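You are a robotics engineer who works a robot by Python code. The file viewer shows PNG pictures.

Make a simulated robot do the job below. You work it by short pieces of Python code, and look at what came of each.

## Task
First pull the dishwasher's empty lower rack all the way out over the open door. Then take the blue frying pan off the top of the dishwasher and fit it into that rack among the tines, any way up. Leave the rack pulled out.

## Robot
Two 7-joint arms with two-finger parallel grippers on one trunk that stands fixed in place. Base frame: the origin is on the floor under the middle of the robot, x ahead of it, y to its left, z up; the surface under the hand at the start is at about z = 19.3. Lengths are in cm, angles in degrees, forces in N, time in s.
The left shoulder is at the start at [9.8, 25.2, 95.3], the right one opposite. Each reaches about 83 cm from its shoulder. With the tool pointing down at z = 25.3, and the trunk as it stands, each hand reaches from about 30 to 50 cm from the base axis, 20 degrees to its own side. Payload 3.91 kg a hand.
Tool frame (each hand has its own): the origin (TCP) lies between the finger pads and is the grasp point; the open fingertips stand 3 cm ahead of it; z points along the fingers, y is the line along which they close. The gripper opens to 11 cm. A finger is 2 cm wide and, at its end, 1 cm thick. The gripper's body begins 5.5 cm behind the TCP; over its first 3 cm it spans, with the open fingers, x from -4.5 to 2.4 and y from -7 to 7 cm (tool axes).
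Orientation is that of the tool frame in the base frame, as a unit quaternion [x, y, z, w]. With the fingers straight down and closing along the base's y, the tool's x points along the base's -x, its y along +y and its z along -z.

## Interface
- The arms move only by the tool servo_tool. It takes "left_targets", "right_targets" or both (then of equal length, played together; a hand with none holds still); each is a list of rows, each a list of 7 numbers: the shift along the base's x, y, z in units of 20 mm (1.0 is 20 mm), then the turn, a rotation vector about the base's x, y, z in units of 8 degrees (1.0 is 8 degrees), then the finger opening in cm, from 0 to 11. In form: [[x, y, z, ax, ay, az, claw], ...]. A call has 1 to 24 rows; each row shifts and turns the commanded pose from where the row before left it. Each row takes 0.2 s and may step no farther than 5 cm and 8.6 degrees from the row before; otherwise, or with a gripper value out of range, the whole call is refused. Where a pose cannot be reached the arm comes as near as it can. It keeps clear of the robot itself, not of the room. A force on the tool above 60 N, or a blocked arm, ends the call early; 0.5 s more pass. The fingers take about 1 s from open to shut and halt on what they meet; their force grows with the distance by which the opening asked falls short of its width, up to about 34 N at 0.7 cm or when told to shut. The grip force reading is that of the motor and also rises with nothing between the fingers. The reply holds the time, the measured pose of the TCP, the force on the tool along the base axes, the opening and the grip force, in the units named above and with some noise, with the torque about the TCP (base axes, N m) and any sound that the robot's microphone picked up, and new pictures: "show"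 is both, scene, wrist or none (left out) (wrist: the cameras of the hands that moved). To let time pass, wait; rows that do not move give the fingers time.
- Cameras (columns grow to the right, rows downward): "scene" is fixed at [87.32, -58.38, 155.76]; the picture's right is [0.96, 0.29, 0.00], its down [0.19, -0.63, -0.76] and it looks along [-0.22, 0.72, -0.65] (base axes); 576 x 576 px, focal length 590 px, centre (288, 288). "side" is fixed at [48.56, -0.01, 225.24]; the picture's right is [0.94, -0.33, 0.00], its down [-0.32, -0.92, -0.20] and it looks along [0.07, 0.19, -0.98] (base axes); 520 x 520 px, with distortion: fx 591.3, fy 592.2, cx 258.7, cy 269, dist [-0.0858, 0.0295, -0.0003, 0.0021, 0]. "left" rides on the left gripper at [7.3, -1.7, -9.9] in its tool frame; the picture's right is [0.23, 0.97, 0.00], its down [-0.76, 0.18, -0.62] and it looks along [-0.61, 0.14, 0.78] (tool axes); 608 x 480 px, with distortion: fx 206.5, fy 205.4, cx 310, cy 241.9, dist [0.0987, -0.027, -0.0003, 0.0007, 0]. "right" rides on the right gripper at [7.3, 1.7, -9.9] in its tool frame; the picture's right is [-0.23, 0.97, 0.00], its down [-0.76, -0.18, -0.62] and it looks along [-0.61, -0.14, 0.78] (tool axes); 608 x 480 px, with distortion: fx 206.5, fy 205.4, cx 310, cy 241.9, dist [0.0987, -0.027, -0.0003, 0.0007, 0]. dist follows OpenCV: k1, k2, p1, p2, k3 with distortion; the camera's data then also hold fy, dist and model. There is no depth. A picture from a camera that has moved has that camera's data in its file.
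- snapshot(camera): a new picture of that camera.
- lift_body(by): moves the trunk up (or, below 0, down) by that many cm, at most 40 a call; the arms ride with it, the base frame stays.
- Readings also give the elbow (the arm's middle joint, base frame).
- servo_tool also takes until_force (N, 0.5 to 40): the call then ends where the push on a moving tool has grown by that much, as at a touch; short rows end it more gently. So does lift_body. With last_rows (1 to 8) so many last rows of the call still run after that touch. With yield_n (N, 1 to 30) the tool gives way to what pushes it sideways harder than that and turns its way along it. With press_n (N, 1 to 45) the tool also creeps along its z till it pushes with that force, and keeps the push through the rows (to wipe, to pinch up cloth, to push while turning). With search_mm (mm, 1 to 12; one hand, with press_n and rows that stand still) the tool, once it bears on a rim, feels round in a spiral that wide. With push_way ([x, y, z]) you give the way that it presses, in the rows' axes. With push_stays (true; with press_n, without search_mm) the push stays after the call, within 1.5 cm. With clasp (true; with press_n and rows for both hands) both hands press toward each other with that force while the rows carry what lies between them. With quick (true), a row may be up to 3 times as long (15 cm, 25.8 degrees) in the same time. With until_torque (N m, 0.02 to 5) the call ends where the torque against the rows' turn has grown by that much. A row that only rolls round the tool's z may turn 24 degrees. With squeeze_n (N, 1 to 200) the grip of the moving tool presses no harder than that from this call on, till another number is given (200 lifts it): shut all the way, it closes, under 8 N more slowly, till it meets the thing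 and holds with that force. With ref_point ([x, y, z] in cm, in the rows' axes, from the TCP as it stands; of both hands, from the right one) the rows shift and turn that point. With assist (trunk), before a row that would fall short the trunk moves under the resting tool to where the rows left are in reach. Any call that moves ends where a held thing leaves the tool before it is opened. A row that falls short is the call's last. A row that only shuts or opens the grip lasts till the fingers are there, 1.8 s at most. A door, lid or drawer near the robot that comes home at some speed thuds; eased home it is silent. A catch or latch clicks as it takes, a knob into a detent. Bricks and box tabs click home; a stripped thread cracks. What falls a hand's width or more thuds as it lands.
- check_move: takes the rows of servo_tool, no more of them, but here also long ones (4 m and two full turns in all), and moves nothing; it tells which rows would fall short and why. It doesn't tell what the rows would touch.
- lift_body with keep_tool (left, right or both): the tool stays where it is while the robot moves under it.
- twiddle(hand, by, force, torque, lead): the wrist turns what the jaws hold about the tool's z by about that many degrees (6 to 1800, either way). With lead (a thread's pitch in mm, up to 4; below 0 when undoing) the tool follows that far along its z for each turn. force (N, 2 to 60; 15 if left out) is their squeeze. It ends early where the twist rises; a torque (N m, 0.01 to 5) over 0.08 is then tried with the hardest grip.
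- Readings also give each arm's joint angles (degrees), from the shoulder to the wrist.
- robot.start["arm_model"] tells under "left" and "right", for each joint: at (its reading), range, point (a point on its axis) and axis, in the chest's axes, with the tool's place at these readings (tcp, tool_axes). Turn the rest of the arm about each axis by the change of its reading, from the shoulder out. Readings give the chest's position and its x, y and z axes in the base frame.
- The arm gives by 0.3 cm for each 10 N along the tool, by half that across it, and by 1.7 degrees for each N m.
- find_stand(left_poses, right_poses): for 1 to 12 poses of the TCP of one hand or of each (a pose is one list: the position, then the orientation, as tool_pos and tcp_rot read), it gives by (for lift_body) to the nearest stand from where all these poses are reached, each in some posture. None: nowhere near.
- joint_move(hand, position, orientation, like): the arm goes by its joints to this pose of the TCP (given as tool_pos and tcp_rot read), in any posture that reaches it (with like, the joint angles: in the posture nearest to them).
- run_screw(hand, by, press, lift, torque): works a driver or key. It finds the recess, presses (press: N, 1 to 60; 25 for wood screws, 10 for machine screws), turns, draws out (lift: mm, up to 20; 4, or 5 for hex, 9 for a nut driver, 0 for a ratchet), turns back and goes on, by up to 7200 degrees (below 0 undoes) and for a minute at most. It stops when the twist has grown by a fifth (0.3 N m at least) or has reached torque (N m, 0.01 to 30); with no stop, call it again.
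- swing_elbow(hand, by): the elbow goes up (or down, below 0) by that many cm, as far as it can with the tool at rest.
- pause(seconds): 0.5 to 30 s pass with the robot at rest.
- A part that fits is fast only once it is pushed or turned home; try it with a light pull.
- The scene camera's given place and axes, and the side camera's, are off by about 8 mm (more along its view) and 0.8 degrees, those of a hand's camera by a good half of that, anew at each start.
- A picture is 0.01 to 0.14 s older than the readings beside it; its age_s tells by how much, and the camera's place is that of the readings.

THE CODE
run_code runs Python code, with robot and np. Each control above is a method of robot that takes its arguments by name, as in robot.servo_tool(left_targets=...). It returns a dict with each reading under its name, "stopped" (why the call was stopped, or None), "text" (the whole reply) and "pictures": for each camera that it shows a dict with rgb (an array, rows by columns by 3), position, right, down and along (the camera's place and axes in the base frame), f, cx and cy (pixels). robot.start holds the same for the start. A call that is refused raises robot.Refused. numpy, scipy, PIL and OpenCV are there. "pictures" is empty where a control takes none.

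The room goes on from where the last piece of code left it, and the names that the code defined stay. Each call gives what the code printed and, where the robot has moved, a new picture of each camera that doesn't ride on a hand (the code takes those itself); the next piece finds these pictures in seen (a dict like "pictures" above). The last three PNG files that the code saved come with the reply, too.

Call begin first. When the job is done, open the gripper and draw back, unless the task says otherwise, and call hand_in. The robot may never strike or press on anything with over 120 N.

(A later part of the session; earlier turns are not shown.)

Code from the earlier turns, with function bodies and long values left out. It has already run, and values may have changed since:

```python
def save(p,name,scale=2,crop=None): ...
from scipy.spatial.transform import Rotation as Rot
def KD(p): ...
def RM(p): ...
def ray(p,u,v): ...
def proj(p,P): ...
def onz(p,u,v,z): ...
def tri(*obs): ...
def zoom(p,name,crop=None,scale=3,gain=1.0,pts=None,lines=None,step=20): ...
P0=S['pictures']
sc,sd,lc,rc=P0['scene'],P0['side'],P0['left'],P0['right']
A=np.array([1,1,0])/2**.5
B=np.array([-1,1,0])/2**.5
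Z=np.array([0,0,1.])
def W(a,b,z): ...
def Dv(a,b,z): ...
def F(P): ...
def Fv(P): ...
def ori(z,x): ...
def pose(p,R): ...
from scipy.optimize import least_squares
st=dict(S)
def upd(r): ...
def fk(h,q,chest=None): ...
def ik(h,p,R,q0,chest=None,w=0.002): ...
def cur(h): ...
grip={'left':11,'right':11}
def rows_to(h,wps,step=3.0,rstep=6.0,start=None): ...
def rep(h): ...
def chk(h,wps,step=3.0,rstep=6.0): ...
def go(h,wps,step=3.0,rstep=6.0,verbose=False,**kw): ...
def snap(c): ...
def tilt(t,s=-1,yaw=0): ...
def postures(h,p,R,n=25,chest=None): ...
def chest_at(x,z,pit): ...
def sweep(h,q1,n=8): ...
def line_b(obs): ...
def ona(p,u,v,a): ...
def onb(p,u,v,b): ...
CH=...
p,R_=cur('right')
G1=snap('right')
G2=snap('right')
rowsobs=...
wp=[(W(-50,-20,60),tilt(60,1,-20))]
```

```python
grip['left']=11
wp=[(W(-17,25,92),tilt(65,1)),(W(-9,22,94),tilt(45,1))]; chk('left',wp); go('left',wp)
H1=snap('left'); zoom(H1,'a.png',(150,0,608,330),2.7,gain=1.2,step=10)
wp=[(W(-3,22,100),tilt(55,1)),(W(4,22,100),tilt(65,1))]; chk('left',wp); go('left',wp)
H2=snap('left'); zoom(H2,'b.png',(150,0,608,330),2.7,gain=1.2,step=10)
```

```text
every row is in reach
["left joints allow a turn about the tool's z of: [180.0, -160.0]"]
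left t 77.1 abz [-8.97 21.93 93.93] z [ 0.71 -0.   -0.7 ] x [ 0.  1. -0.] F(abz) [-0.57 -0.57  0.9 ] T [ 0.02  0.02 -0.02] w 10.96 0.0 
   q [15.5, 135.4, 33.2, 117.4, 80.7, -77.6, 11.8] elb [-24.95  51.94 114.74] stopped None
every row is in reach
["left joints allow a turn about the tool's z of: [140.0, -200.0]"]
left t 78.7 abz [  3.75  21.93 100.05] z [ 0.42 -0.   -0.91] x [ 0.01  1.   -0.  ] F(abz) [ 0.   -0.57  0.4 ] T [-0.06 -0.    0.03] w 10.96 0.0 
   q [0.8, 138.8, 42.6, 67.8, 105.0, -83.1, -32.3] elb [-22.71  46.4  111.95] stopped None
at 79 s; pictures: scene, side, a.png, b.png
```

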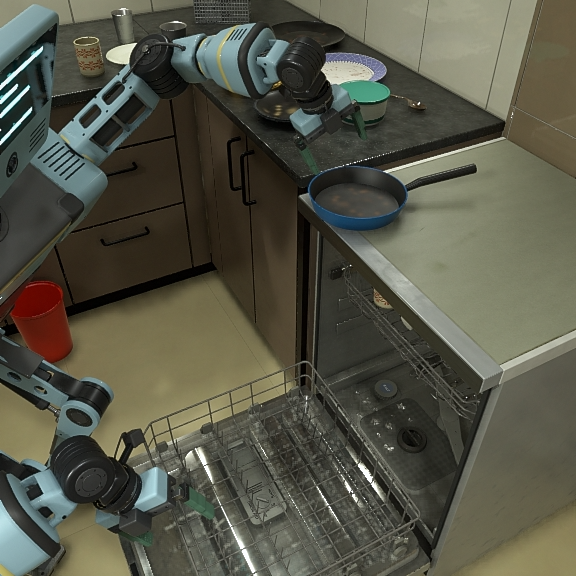

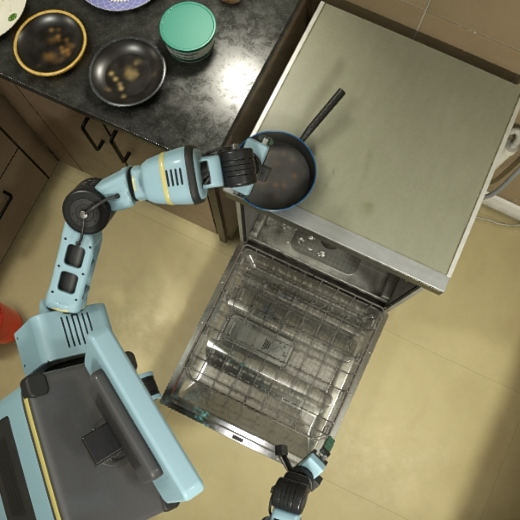

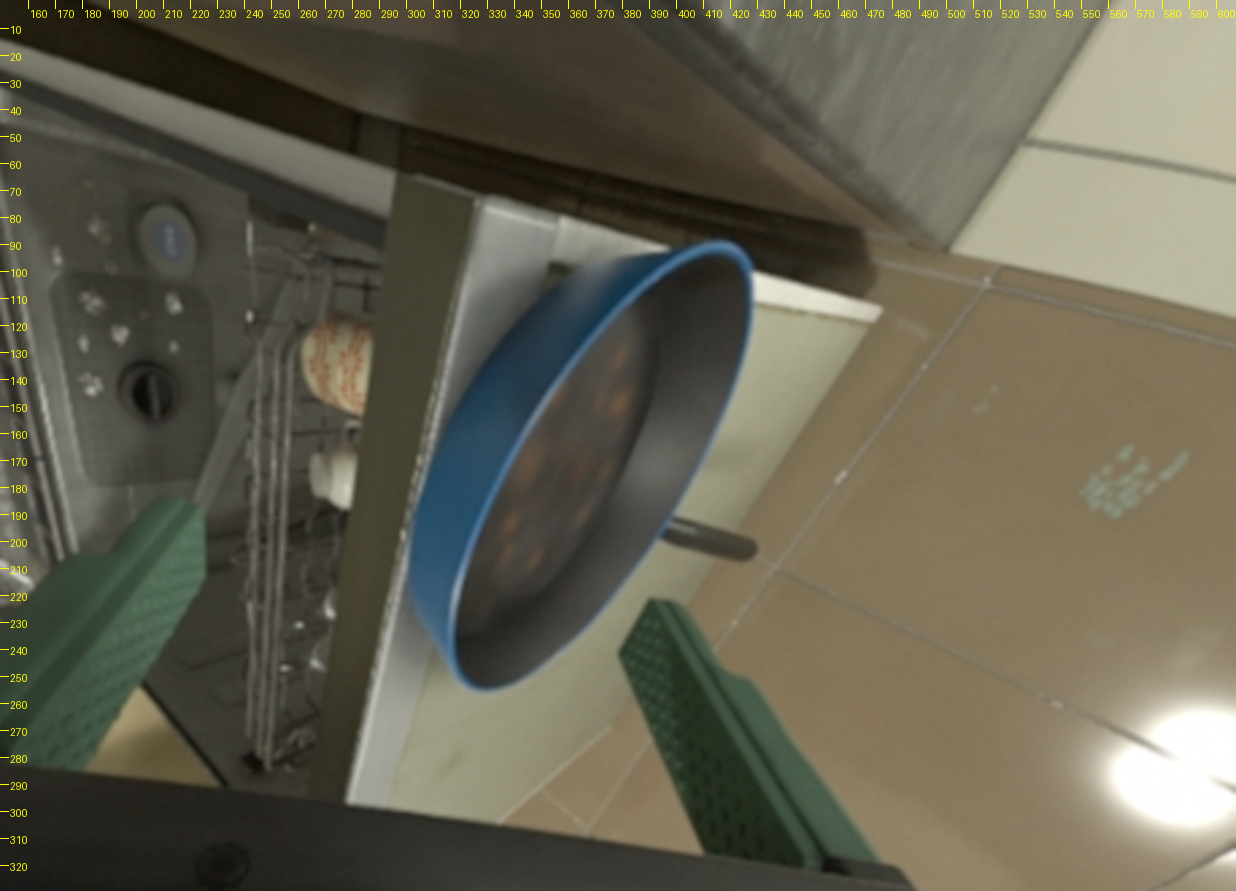

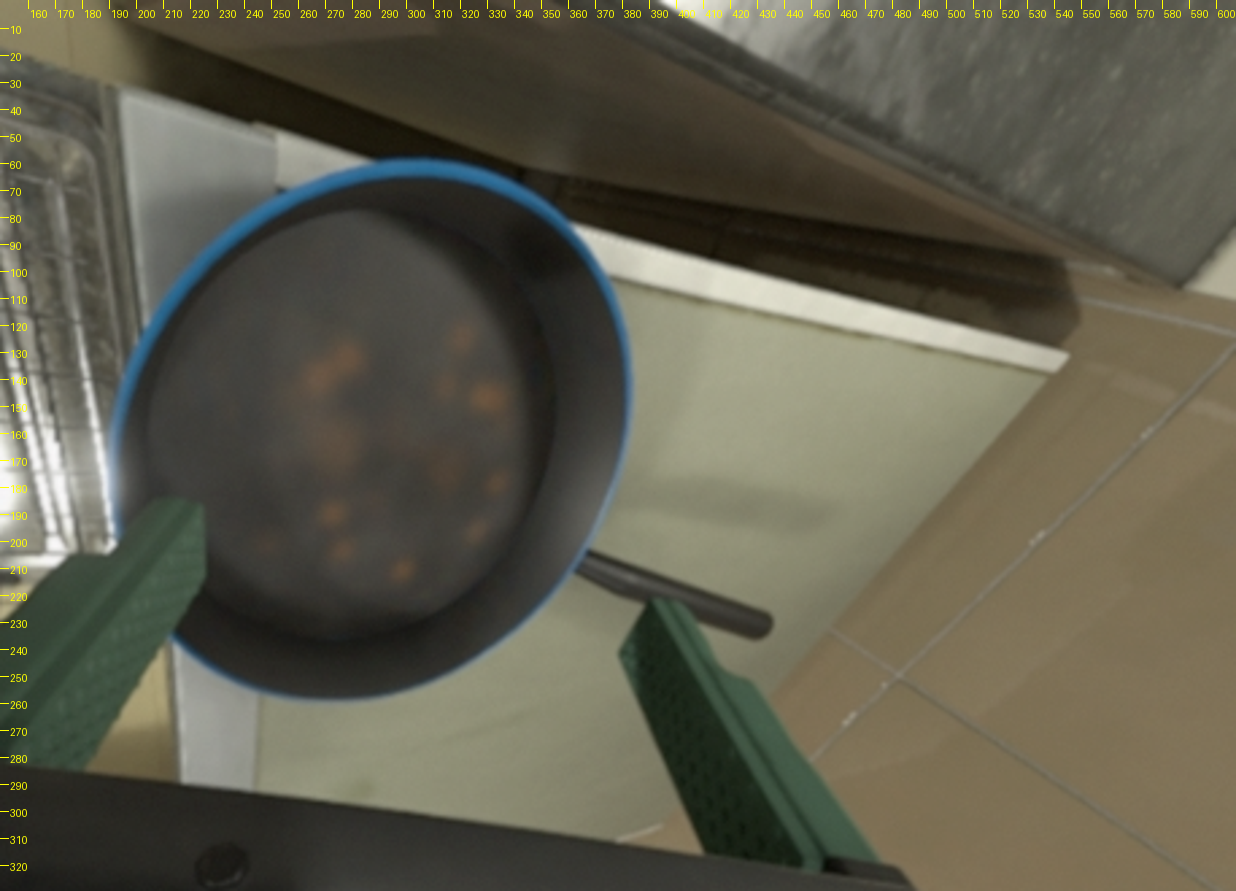

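```python
def zp(L,off=(150,0),s=2.7): return [(x/s+off[0]-.5,y/s+off[1]-.5) for x,y in L]
rim1=zp([(720,244),(750,285),(737,375),(700,462),(650,545),(590,612),(530,670),(485,688),(456,650),(462,565),(490,490),(540,405),(600,330),(660,272)])
rim2=zp([(415,167),(500,183),(570,228),(615,300),(629,390),(615,480),(580,565),(520,630),(430,683),(330,700),(240,685),(180,643),(114,480),(125,385),(165,300),(230,230),(320,183)])
def fitc(obs,x0):
    def f(x): return [np.linalg.norm(F(onz(p,u,v,x[2]))[:2]-x[:2])-x[3] for p,u,v in obs]
    s=least_squares(f,x0); return s.x,np.std(s.fun)
print('rim',fitc([(H1,*q) for q in rim1]+[(H2,*q) for q in rim2],[8,20,89,10]))
ib1=zp([(650,320),(657,380),(630,460),(590,530),(530,600),(490,628)]); ib2=zp([(350,210),(510,275),(552,370),(545,470),(505,550),(440,610),(340,640),(250,620),(170,340),(250,245)])
print('inner base',fitc([(H1,*q) for q in ib1]+[(H2,*q) for q in ib2],[8,20,85,8]))
ob=zp([(540,298),(490,352),(445,425),(418,495),(408,560)])
for z in (84.5,85,85.5): print(z,[np.round(np.linalg.norm(F(onz(H1,u,v,z))[:2]-[8.5,19.9]),2) for u,v in ob])
for n,a_,b_ in [('handle end',(750,549),(765,625)),('handle root',(668,527),(583,562)),('spot',(535,560),(402,570)),('top FL',(485,200),(121,88)),('top BL',(882,308),(1068,355)),('counter back',(948,248),(1185,288))]:
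    X,e=tri((H1,*zp([a_])[0]),(H2,*zp([b_])[0])); print(n,F(X),e)
X,e=tri((sc,299,176),(sd,209.5,168)); print('counter corner',F(X),e)
X,e=tri((sc,419,180),(sd,309.5,126)); print('handle bend',F(X),e)
X,e=tri((sc,475,167.5),(sd,341.8,90.3)); print('handle end',F(X),e)
```

```text
rim (array([ 8.7 , 19.5 , 88.87, 10.56]), np.float64(0.34472697408882036))
inner base (array([ 8.41, 19.36, 85.37,  9.34]), np.float64(0.1460350364870081))
84.5 [np.float64(8.3), np.float64(8.15), np.float64(8.2), np.float64(8.39), np.float64(8.75)]
85 [np.float64(8.72), np.float64(8.73), np.float64(8.83), np.float64(8.97), np.float64(9.15)]
85.5 [np.float64(9.18), np.float64(9.32), np.float64(9.47), np.float64(9.56), np.float64(9.59)]
handle end [35.2  12.75 91.33] [0.07, 0.07]
handle root [19.15 16.93 89.1 ] [0.02, 0.02]
spot [10.5  14.67 85.61] [0.05, 0.05]
top FL [-0.47 29.5  85.11] [0.01, 0.01]
top BL [62.66 29.75 84.31] [0.0, 0.0]
counter back [68.79 35.24 85.25] [0.07, 0.07]
counter corner [ 2.92 34.72 87.22] [0.03, 0.03]
handle bend [22.51 16.73 90.17] [0.05, 0.05]
handle end [34.25 13.19 91.8 ] [0.2, 0.2]
at 79 s; pictures: none, as the robot has not moved
```

```python
def circ(c,r,n=Z,k=40):
    n=np.array(n,float);n/=np.linalg.norm(n); u=np.cross(n,[0.3,0.9,0.1]);u/=np.linalg.norm(u);v=np.cross(n,u)
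    return np.array([c+r*(np.cos(t)*u+np.sin(t)*v) for t in np.linspace(0,2*np.pi,k)])
def fitrim(obs,c0,n0,r0,fixr=False,fixn=False):
    n0=np.array(n0,float);n0/=np.linalg.norm(n0)
    u=np.cross(n0,[0.3,0.9,0.1]);u/=np.linalg.norm(u);v=np.cross(n0,u)
    rs=[ray(p,a,b) for p,a,b in obs]
    def un(x):
        n=n0+(0 if fixn else x[3]*u+x[4]*v); n/=np.linalg.norm(n); return x[:3],n,(r0 if fixr else x[5])
    def f(x):
        c,n,r=un(x); P=circ(c,r,n,721); out=[]
        for o,d in rs:
            Q=P-o; t=Q@d; e=Q-np.outer(t,d); i=np.argmin((e**2).sum(1)/t**2)
            tg=P[(i+1)%720]-P[(i-1)%720]; m=np.cross(tg,d); m/=np.linalg.norm(m); out.append(Q[i]@m/t[i]*206)
        return np.r_[out,1e-3*x[3:5],1e-3*(x[5]-r0)]
    s=least_squares(f,np.r_[c0,0,0,r0],diff_step=1e-4,x_scale=[1,1,1,.1,.1,1]); c,n,r=un(s.x)
    print('c',F(c),'n',Fv(n),'r',round(r,2),'rms px',np.sqrt(np.mean(s.fun[:-3]**2)).round(2)); return c,n,r,s.fun[:-3]
obs=[(H1,*q) for q in rim1]+[(H2,*q) for q in rim2]
c,n,r_,res=fitrim(obs,W(8.6,19.5,89),Z,10.4,fixn=True); print(res)
c2,n2,r2,res=fitrim(obs,W(8.6,19.5,89),Z,10.4); print(res)
scr=[(x/6+295-.5,y/6+150-.5) for x,y in [(83,235),(130,150),(230,108),(350,98),(480,114),(590,155),(660,215),(672,280),(620,355),(520,398),(400,411),(280,395),(170,355),(105,300)]]
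sdr=[(x/7+200-.5,y/7+80-.5) for x,y in [(222,620),(260,490),(380,385),(520,358),(660,388),(770,485),(812,630),(775,770),(670,875),(520,914),(370,875),(260,765)]]
fitrim([(sc,*q) for q in scr]+[(sd,*q) for q in sdr],W(8.6,19.5,89),Z,10.4,fixn=True)
fitrim([(sc,*q) for q in scr]+[(sd,*q) for q in sdr],W(8.6,19.5,89),Z,10.4)
zoom(H1,'a.png',(250,50,470,290),4,lines=[circ(c,r_),circ(c2,r2,n2)]); zoom(H2,'b.png',(170,40,450,290),4,lines=[circ(c,r_),circ(c2,r2,n2)])
```

```text
c [ 8.41 19.59 89.21] n [0. 0. 1.] r 10.5 rms px 1.1
[ 0.46 -0.71 -0.91 -1.18 -1.43 -3.4  -1.81 -0.92 -2.28 -0.32  0.18 -0.39 -1.04 -0.47 -0.36 -0.06  0.52  0.42 -0.32 -0.35  1.59  1.06  0.71  0.24  1.72  1.01
 -0.19  0.44  0.72  0.59 -0.22]
c [ 8.53 19.51 89.09] n [ 0.02 -0.    1.  ] r 10.63 rms px 0.98
[ 0.09 -0.49 -0.06 -0.07 -0.28 -2.46 -1.48 -1.46 -2.51  0.18  0.87  0.26 -0.65 -0.46 -0.64 -0.55 -0.03  0.03 -0.39 -0.1   2.02  1.44  0.78 -0.14  1.06  0.38
 -0.19  0.66  0.99  0.78 -0.24]
c [ 8.58 19.83 89.95] n [0. 0. 1.] r 10.32 rms px 0.14
c [ 8.58 19.83 89.96] n [ 0.   -0.01  1.  ] r 10.31 rms px 0.13
at 79 s; pictures: a.png, b.png
```

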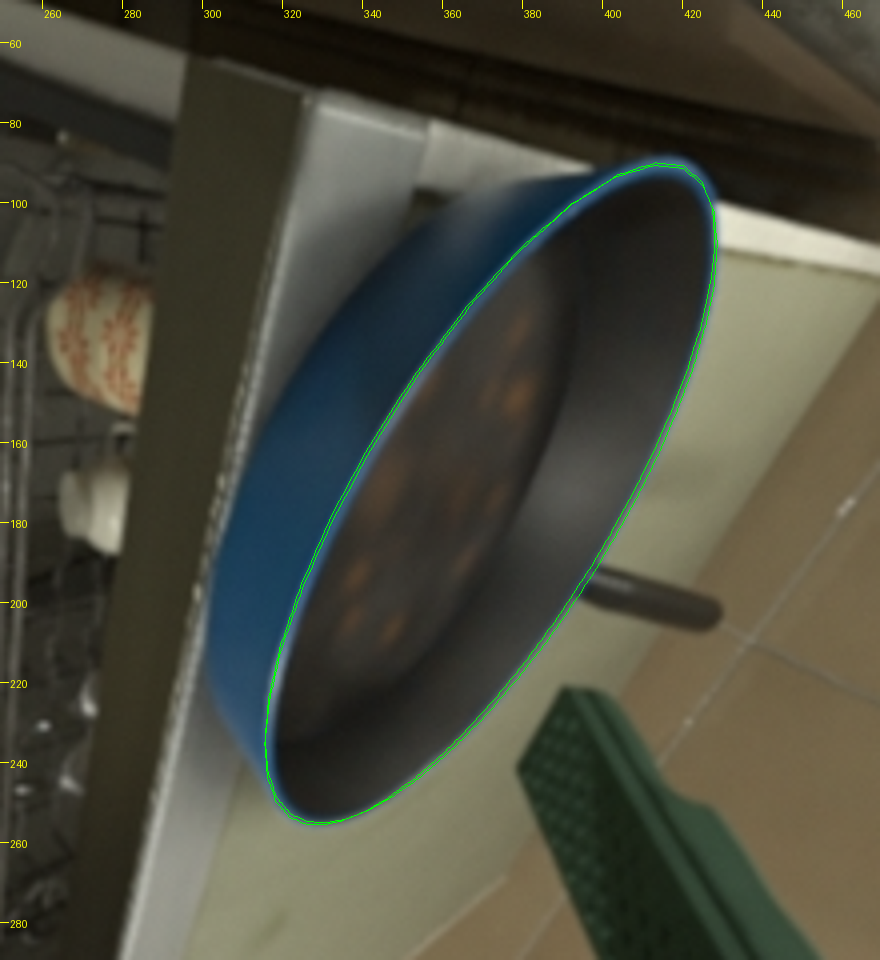

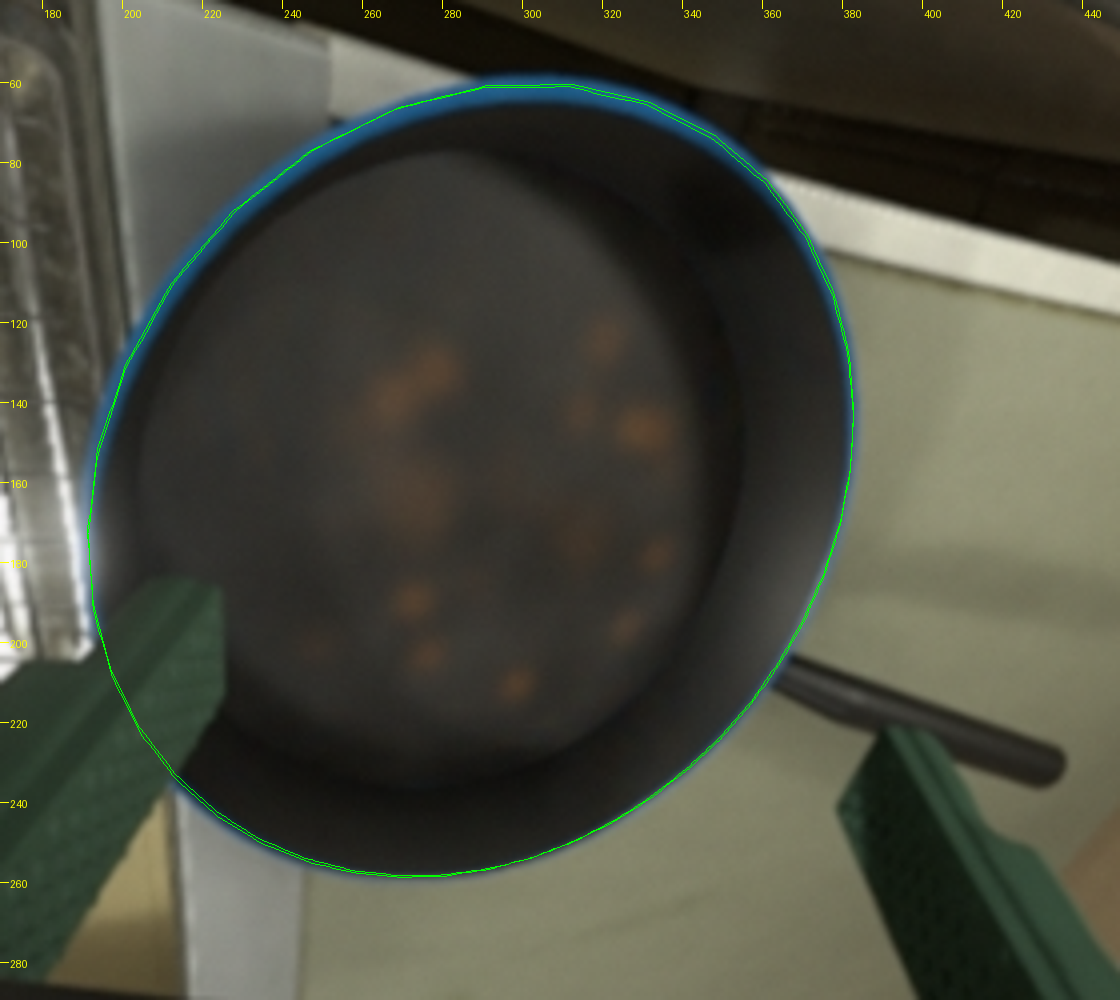

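```python
C0=W(8.5,19.6,89.4); PR=10.4; hd=np.radians(-14.3)
# pan frame: x along handle, z up (open side), origin rim centre
Rpan0=Rot.from_matrix(np.array([Dv(np.cos(hd),np.sin(hd),0),Dv(-np.sin(hd),np.cos(hd),0),Z]).T)
phi=np.radians(103); fl=np.radians(15); lam=np.radians(10)
u_=np.array([np.cos(phi),np.sin(phi),0]); n_=np.array([0,0,1.]); t_=np.cross(n_,u_)
w_=-(np.cos(fl)*n_+np.sin(fl)*u_)
zt=np.cos(lam)*w_-np.sin(lam)*t_
Rtp=ori(zt,t_); ptp=PR*u_+0.2*w_       # tool in pan frame
Rgr=Rpan0*Rtp; pgr=C0+Rpan0.apply(ptp)
print('grasp',F(pgr),[Fv(v) for v in Rgr.as_matrix().T])
def panpose(theta,psi,a,b,z,yaw=0):
    # open side to -a, leaning back by theta, handle to -b and psi below level
    th,ps=np.radians([theta,psi]); n=Dv(-np.cos(th),0,np.sin(th)); u=Dv(np.sin(th),0,np.cos(th))
    x=-B*np.cos(ps)-u*np.sin(ps)
    return W(a,b,z),Rot.from_rotvec(Z*np.radians(yaw))*Rot.from_matrix(np.array([x,np.cross(n,x),n]).T)
def toolof(C,Rp): return C+Rp.apply(ptp),Rp*Rtp
pl,Rl=toolof(*panpose(40,13,-21.3,8.8,34))
print('place',F(pl),[Fv(v) for v in Rl.as_matrix().T])
zg=Rgr.as_matrix()[:,2]
mid=toolof(*panpose(40,13,-20,10,82))
chk('left',[(pgr-7*zg,Rgr),(pgr,Rgr),(pgr+5*Z,Rgr),(pgr+5*Z-14*A,Rgr),mid,(pl+25*Z,Rl)],step=100,rstep=170)
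print(robot.find_stand(left_poses=[pose(pl,Rl),pose(pl+15*Z,Rl)])['text'])
q=np.array(st['left_joint angles'])
for nm,(p_,R_),ch in [('pre',(pgr-7*zg,Rgr),None),('gr',(pgr,Rgr),None),('back',(pgr+5*Z-14*A,Rgr),None),('mid',mid,None),('low',(pl+25*Z,Rl),CH[-10]),('pl',(pl,Rl),CH[-10]),('pl',(pl,Rl),CH[-15]),('pl',(pl,Rl),CH[-20])]:
    q,e=ik('left',p_,R_,q,ch,w=0.0005); print(nm,np.round(q),round(e,2),F(fk('left',q,ch)[2][3]))
```

```text
grasp [ 8.73 29.95 89.21] [array([-0.99, -0.02, -0.17]), array([ 0.02,  0.97, -0.26]), array([ 0.17, -0.26, -0.95])]
place [-14.5   8.8  41.8] [array([ 0.1 ,  0.98, -0.14]), array([ 0.82, -0.  ,  0.57]), array([ 0.56, -0.17, -0.81])]
every row is in reach
by: -10.0
pre [  2. 126.  37.  59. 123. -82.  38.] 0.0 [-21.09  53.03 107.87]
gr [ -5. 125.  37.  61. 123. -73.  39.] 0.0 [-19.85  52.32 105.67]
back [ 21. 114.  33.  97. 112. -82.  65.] 0.0 [-23.68  60.98 106.1 ]
mid [-10. 139.  59. 108.  81. -78.  15.] 0.0 [-20.68  43.72 109.17]
low [-21. 140.  55. 117.  62. -74.  34.] 0.0 [-16.48  38.97  94.53]
pl [-59. 147.  58.  96.  32. -66.  45.] 0.0 [-16.89  34.71  76.41]
pl [-52. 143.  59. 105.  35. -72.  43.] 0.0 [-14.88  35.66  74.17]
pl [-45. 139.  61. 113.  38. -77.  42.] 0.0 [-13.39  36.47  71.9 ]
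at 79 s; pictures: scene, side
```

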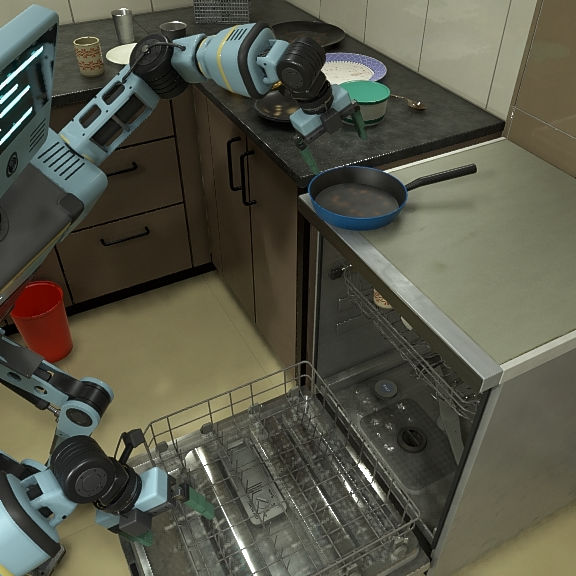

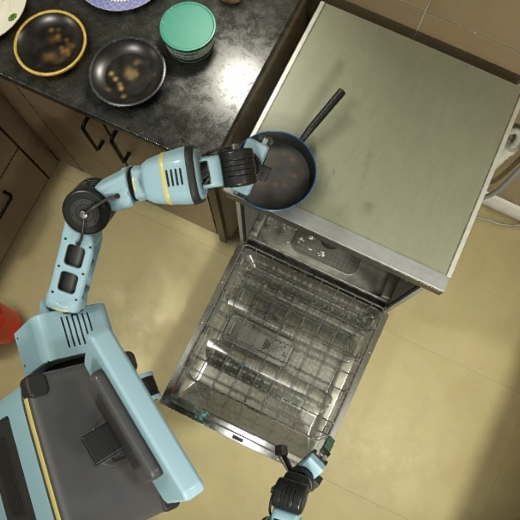

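```python
grip['left']=3.5
go('left',[(pgr-11*zg,Rgr),(pgr-6.5*zg,Rgr)],step=2)
H3=snap('left'); zoom(H3,'a.png',(100,20,460,330),3.2,gain=1.2,step=10,lines=[circ(C0,PR)],pts=[pgr,pgr+3*zg])
```

```text
["left joints allow a turn about the tool's z of: [210.0, -140.0]"]
left t 82.9 abz [ 7.88 31.78 95.43] z [ 0.16 -0.26 -0.95] x [-0.99 -0.03 -0.16] F(abz) [ 0.35  0.92 -1.  ] T [ 0.02 -0.01  0.03] w 3.52 0.1 
   q [0.3, 125.1, 39.1, 57.7, 121.8, -82.3, 37.9] elb [-20.64  52.7  107.41] stopped None
at 83 s; pictures: scene, side, a.png
```

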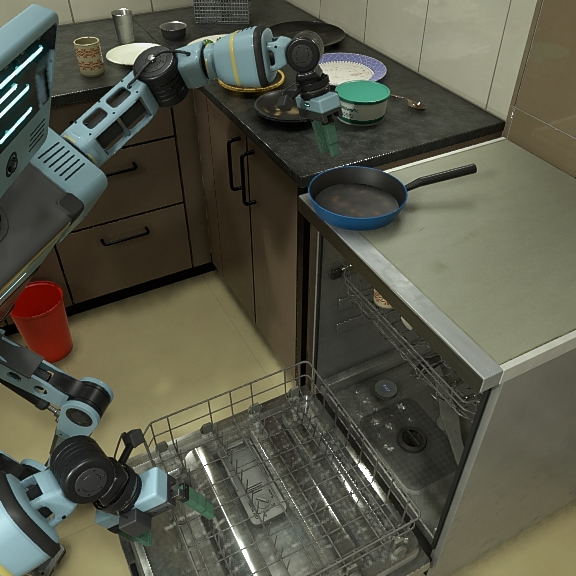

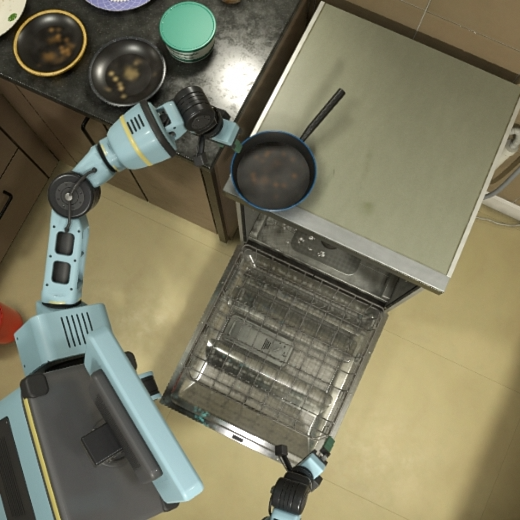

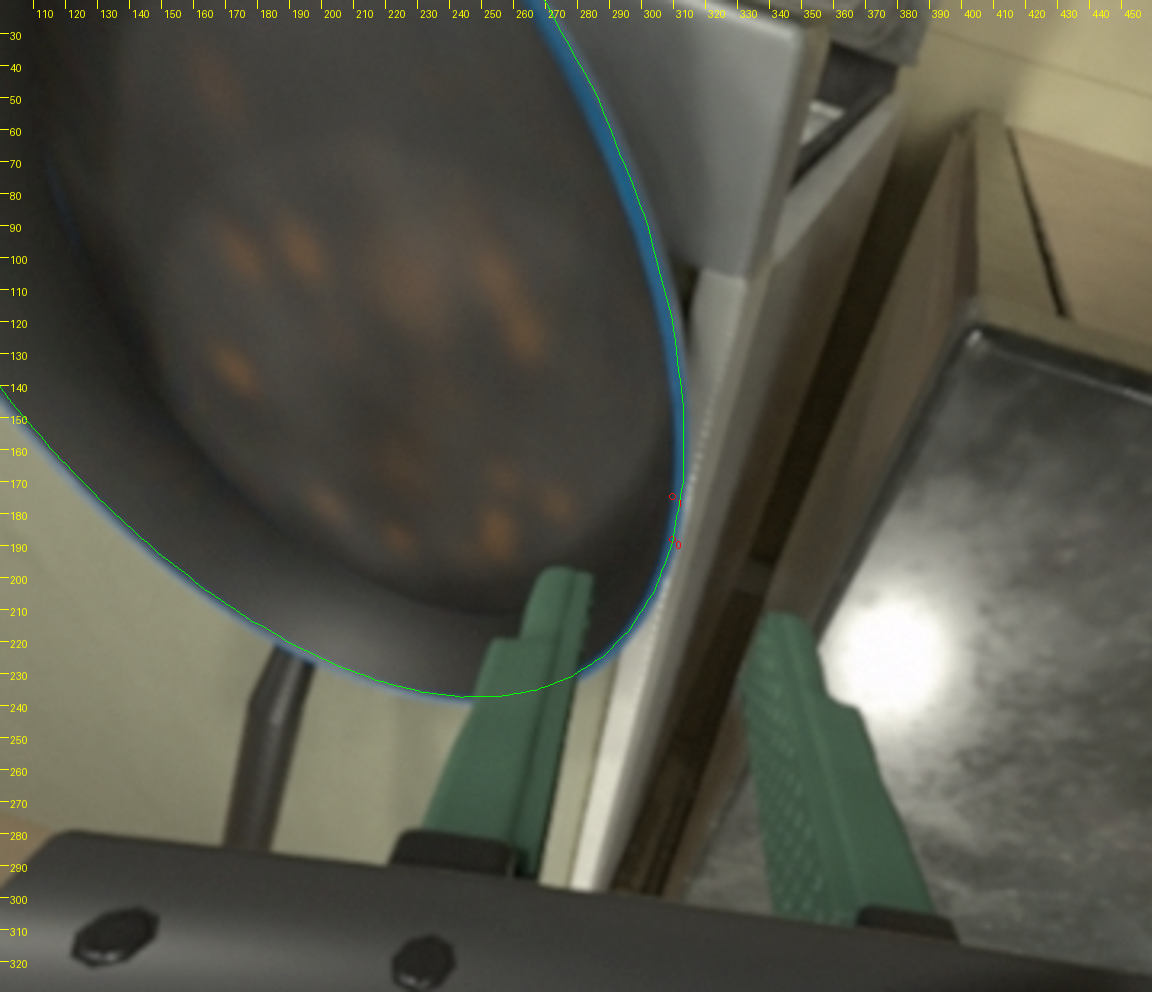

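```python
r=upd(robot.pause(seconds=1)); rep('left'); F0=np.array(st['left_contact_force']); T0=np.array(st['left_ft_torque'])
r=go('left',[(pgr,Rgr)],step=0.7,until_force=3)
H4=snap('left'); zoom(H4,'a.png',(150,80,460,330),3.6,gain=1.3,step=10,lines=[circ(C0,PR)])
```

```text
left t 83.9 abz [ 7.89 31.81 95.45] z [ 0.16 -0.26 -0.95] x [-0.99 -0.03 -0.16] F(abz) [ 0.64 -0.78 -0.3 ] T [-0.01  0.03  0.02] w 3.52 0.0 
   q [0.3, 125.1, 39.1, 57.7, 121.8, -82.4, 37.8] elb [-20.64  52.7  107.41] stopped None
["left joints allow a turn about the tool's z of: [210.0, -140.0]"]
left t 86.9 abz [ 8.87 29.78 89.23] z [ 0.17 -0.26 -0.95] x [-0.99 -0.02 -0.17] F(abz) [-0.35  0.07  0.1 ] T [-0.02 -0.01  0.04] w 3.52 0.0 
   q [-5.7, 124.1, 38.8, 61.3, 121.3, -74.2, 39.0] elb [-19.76  52.45 105.33] stopped None
at 87 s; pictures: scene, side, a.png
```

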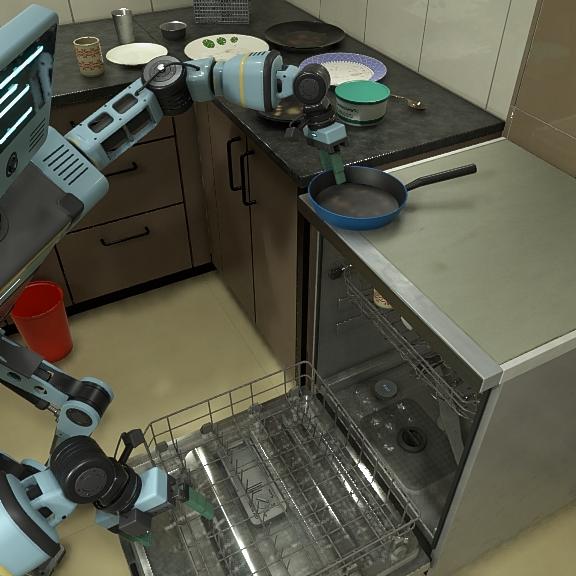

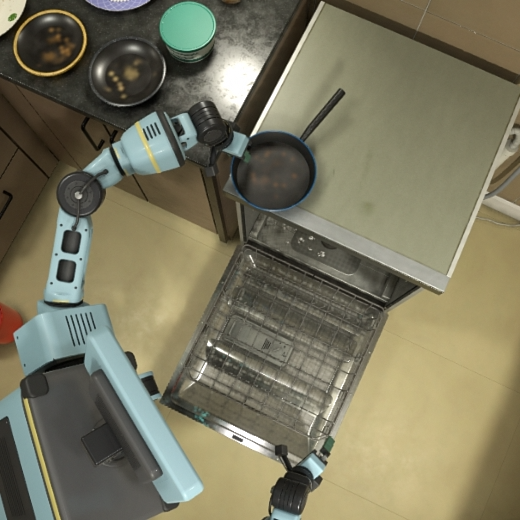

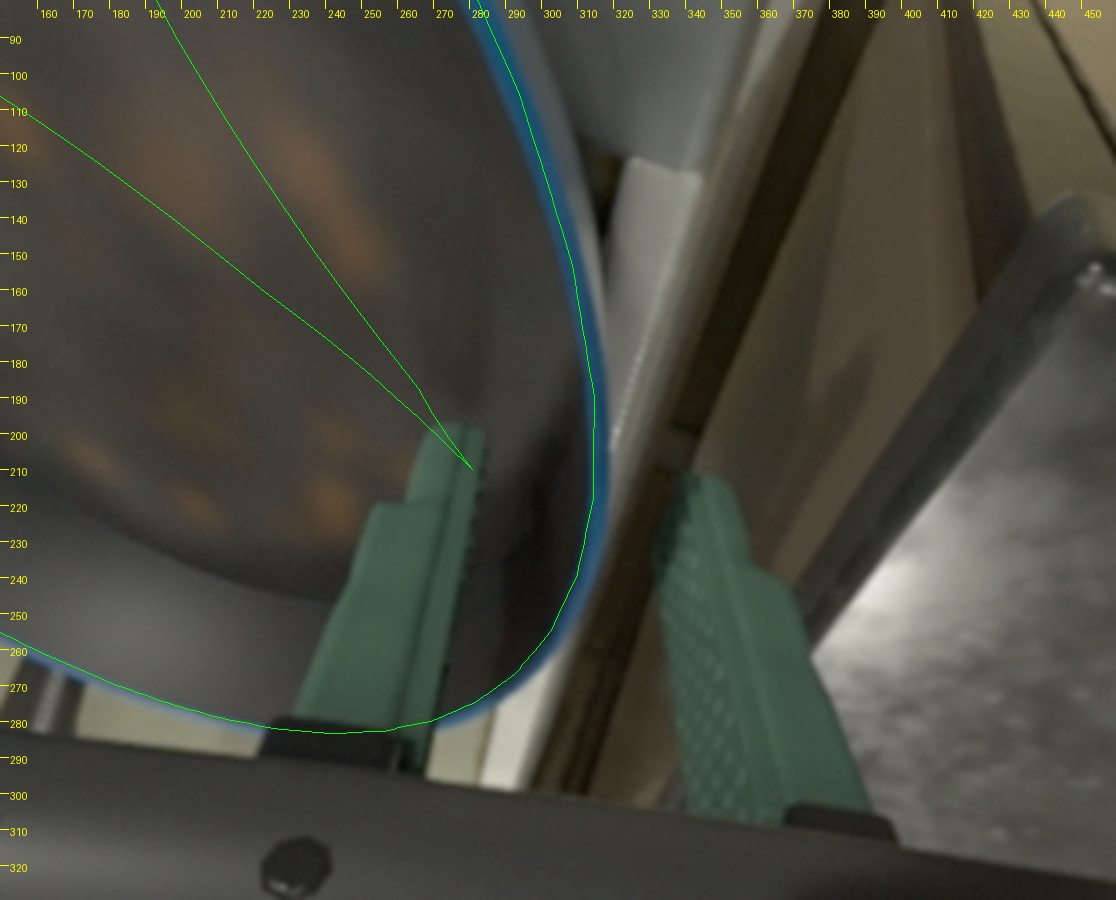

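```python
p,R_=cur('left')
go('left',[(p+0.3*B+0.2*zg,None,1.5)],step=0.2,until_force=3)
r=upd(robot.servo_tool(left_targets=[[0,0,0,0,0,0,0]])); grip['left']=0; rep('left')
r=upd(robot.pause(seconds=0.7)); rep('left')
H5=snap('left'); zoom(H5,'a.png',(0,0,460,330),2.6,gain=1.3,step=10)
zoom(snap('scene'),'b.png',(280,110,490,240),5,gain=1.2,step=10)
```

```text
["left joints allow a turn about the tool's z of: [210.0, -140.0]"]
left t 87.7 abz [ 8.75 30.26 89.12] z [ 0.17 -0.26 -0.95] x [-0.99 -0.02 -0.17] F(abz) [ 0.35  0.07 -0.4 ] T [-0.   -0.01 -0.01] w 1.53 0.1 
   q [-5.5, 123.7, 38.6, 61.5, 121.2, -74.1, 38.9] elb [-19.91  52.71 105.39] stopped None
left t 88.6 abz [ 8.77 30.14 89.29] z [ 0.17 -0.28 -0.94] x [-0.98 -0.02 -0.18] F(abz) [-0.07 -1.2   1.7 ] T [-0.6  -0.26 -0.11] w 0.28 33.5 
   q [-5.1, 123.0, 38.9, 62.2, 121.1, -73.3, 38.7] elb [-19.65  52.83 104.9 ] stopped None
left t 89.3 abz [ 8.76 30.14 89.28] z [ 0.18 -0.28 -0.94] x [-0.98 -0.02 -0.18] F(abz) [-0.28 -1.27  2.9 ] T [-0.61 -0.24 -0.16] w 0.28 33.8 
   q [-5.1, 122.9, 38.9, 62.3, 121.1, -73.2, 38.8] elb [-19.65  52.83 104.9 ] stopped None
at 89 s; pictures: scene, side, a.png, b.png
```

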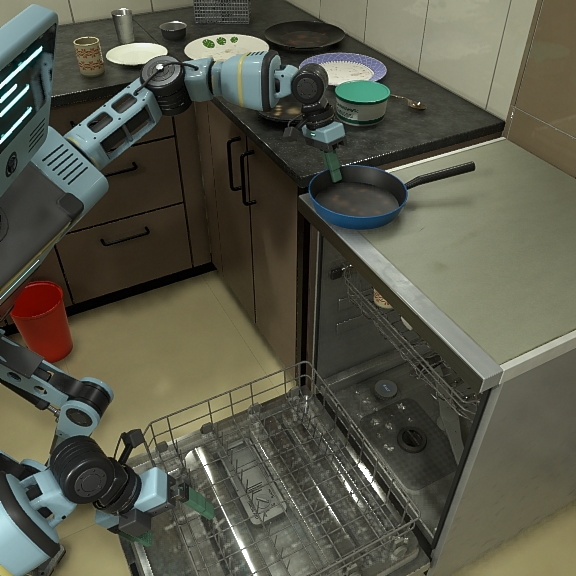

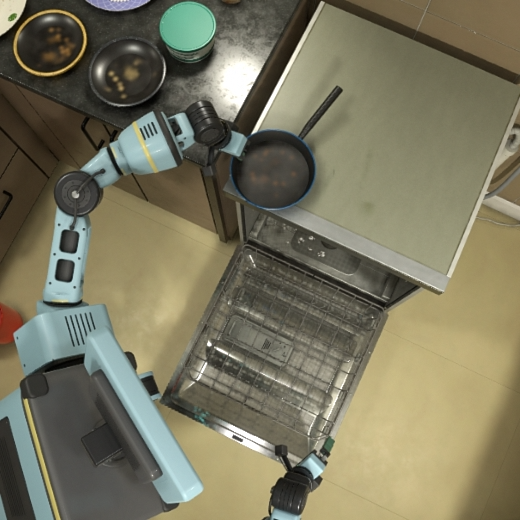

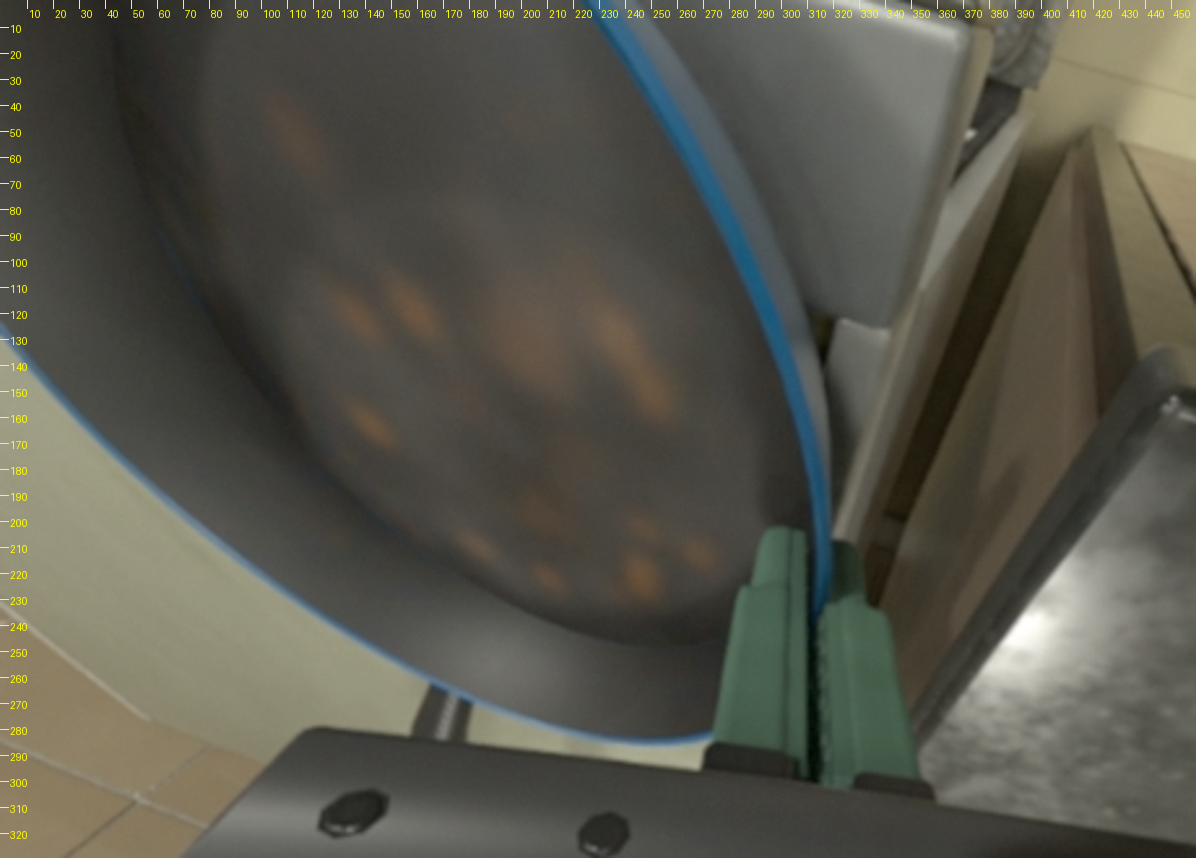

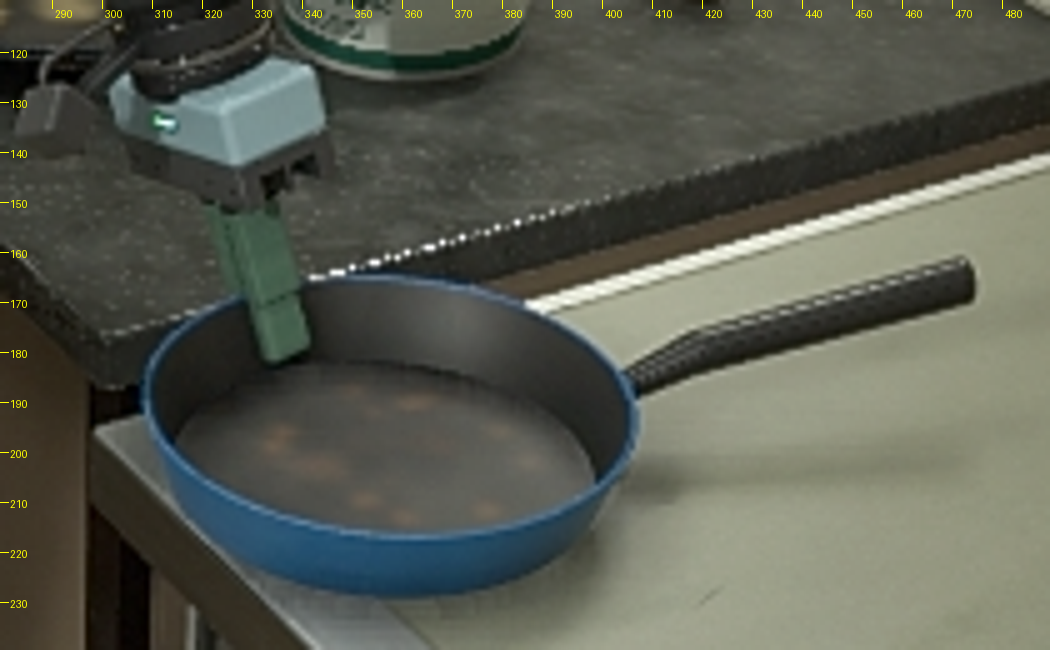

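```python
p,R_=cur('left')
go('left',[(p+1.5*Z,None)],step=0.3)
r=upd(robot.pause(seconds=0.6)); rep('left')
p,R_=cur('left')
go('left',[(p+2*Z,None)],step=0.4)
r=upd(robot.pause(seconds=1)); rep('left')
H6=snap('left'); zoom(H6,'a.png',(0,0,460,330),2.6,gain=1.3,step=10)
SC6=snap('scene'); SD6=snap('side'); zoom(SC6,'b.png',(280,110,490,240),5,gain=1.2,step=10)
```

```text
["left joints allow a turn about the tool's z of: [210.0, -140.0]"]
left t 90.6 abz [ 8.88 30.26 90.26] z [ 0.16 -0.24 -0.96] x [-0.99 -0.02 -0.16] F(abz) [ 0.64 -0.35 -4.2 ] T [ 0.48  0.17 -0.03] w 0.28 33.6 
   q [-5.0, 124.9, 38.7, 59.9, 121.5, -76.4, 38.6] elb [-19.73  52.23 105.74] stopped None
left t 91.2 abz [ 8.88 30.22 90.31] z [ 0.16 -0.24 -0.96] x [-0.99 -0.02 -0.16] F(abz) [ 0.28  0.28 -3.7 ] T [ 0.49  0.18 -0.01] w 0.28 33.8 
   q [-5.0, 124.8, 38.8, 59.9, 121.5, -76.3, 38.6] elb [-20.    51.89 105.92] stopped None
["left joints allow a turn about the tool's z of: [210.0, -140.0]"]
left t 92.6 abz [ 8.75 30.33 92.51] z [ 0.17 -0.26 -0.95] x [-0.99 -0.02 -0.17] F(abz) [ 0.57  0.14 -4.3 ] T [0.48 0.21 0.02] w 0.28 33.9 
   q [-3.7, 125.6, 39.6, 57.9, 122.2, -78.4, 37.8] elb [-20.14  51.94 106.24] stopped None
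left t 93.6 abz [ 8.75 30.33 92.46] z [ 0.17 -0.26 -0.95] x [-0.99 -0.02 -0.17] F(abz) [ 0.42  0.   -4.8 ] T [0.49 0.19 0.02] w 0.28 33.7 
   q [-3.8, 125.6, 39.5, 57.9, 122.2, -78.4, 37.8] elb [-20.14  51.94 106.24] stopped None
at 94 s; pictures: scene, side, a.png, b.png
```

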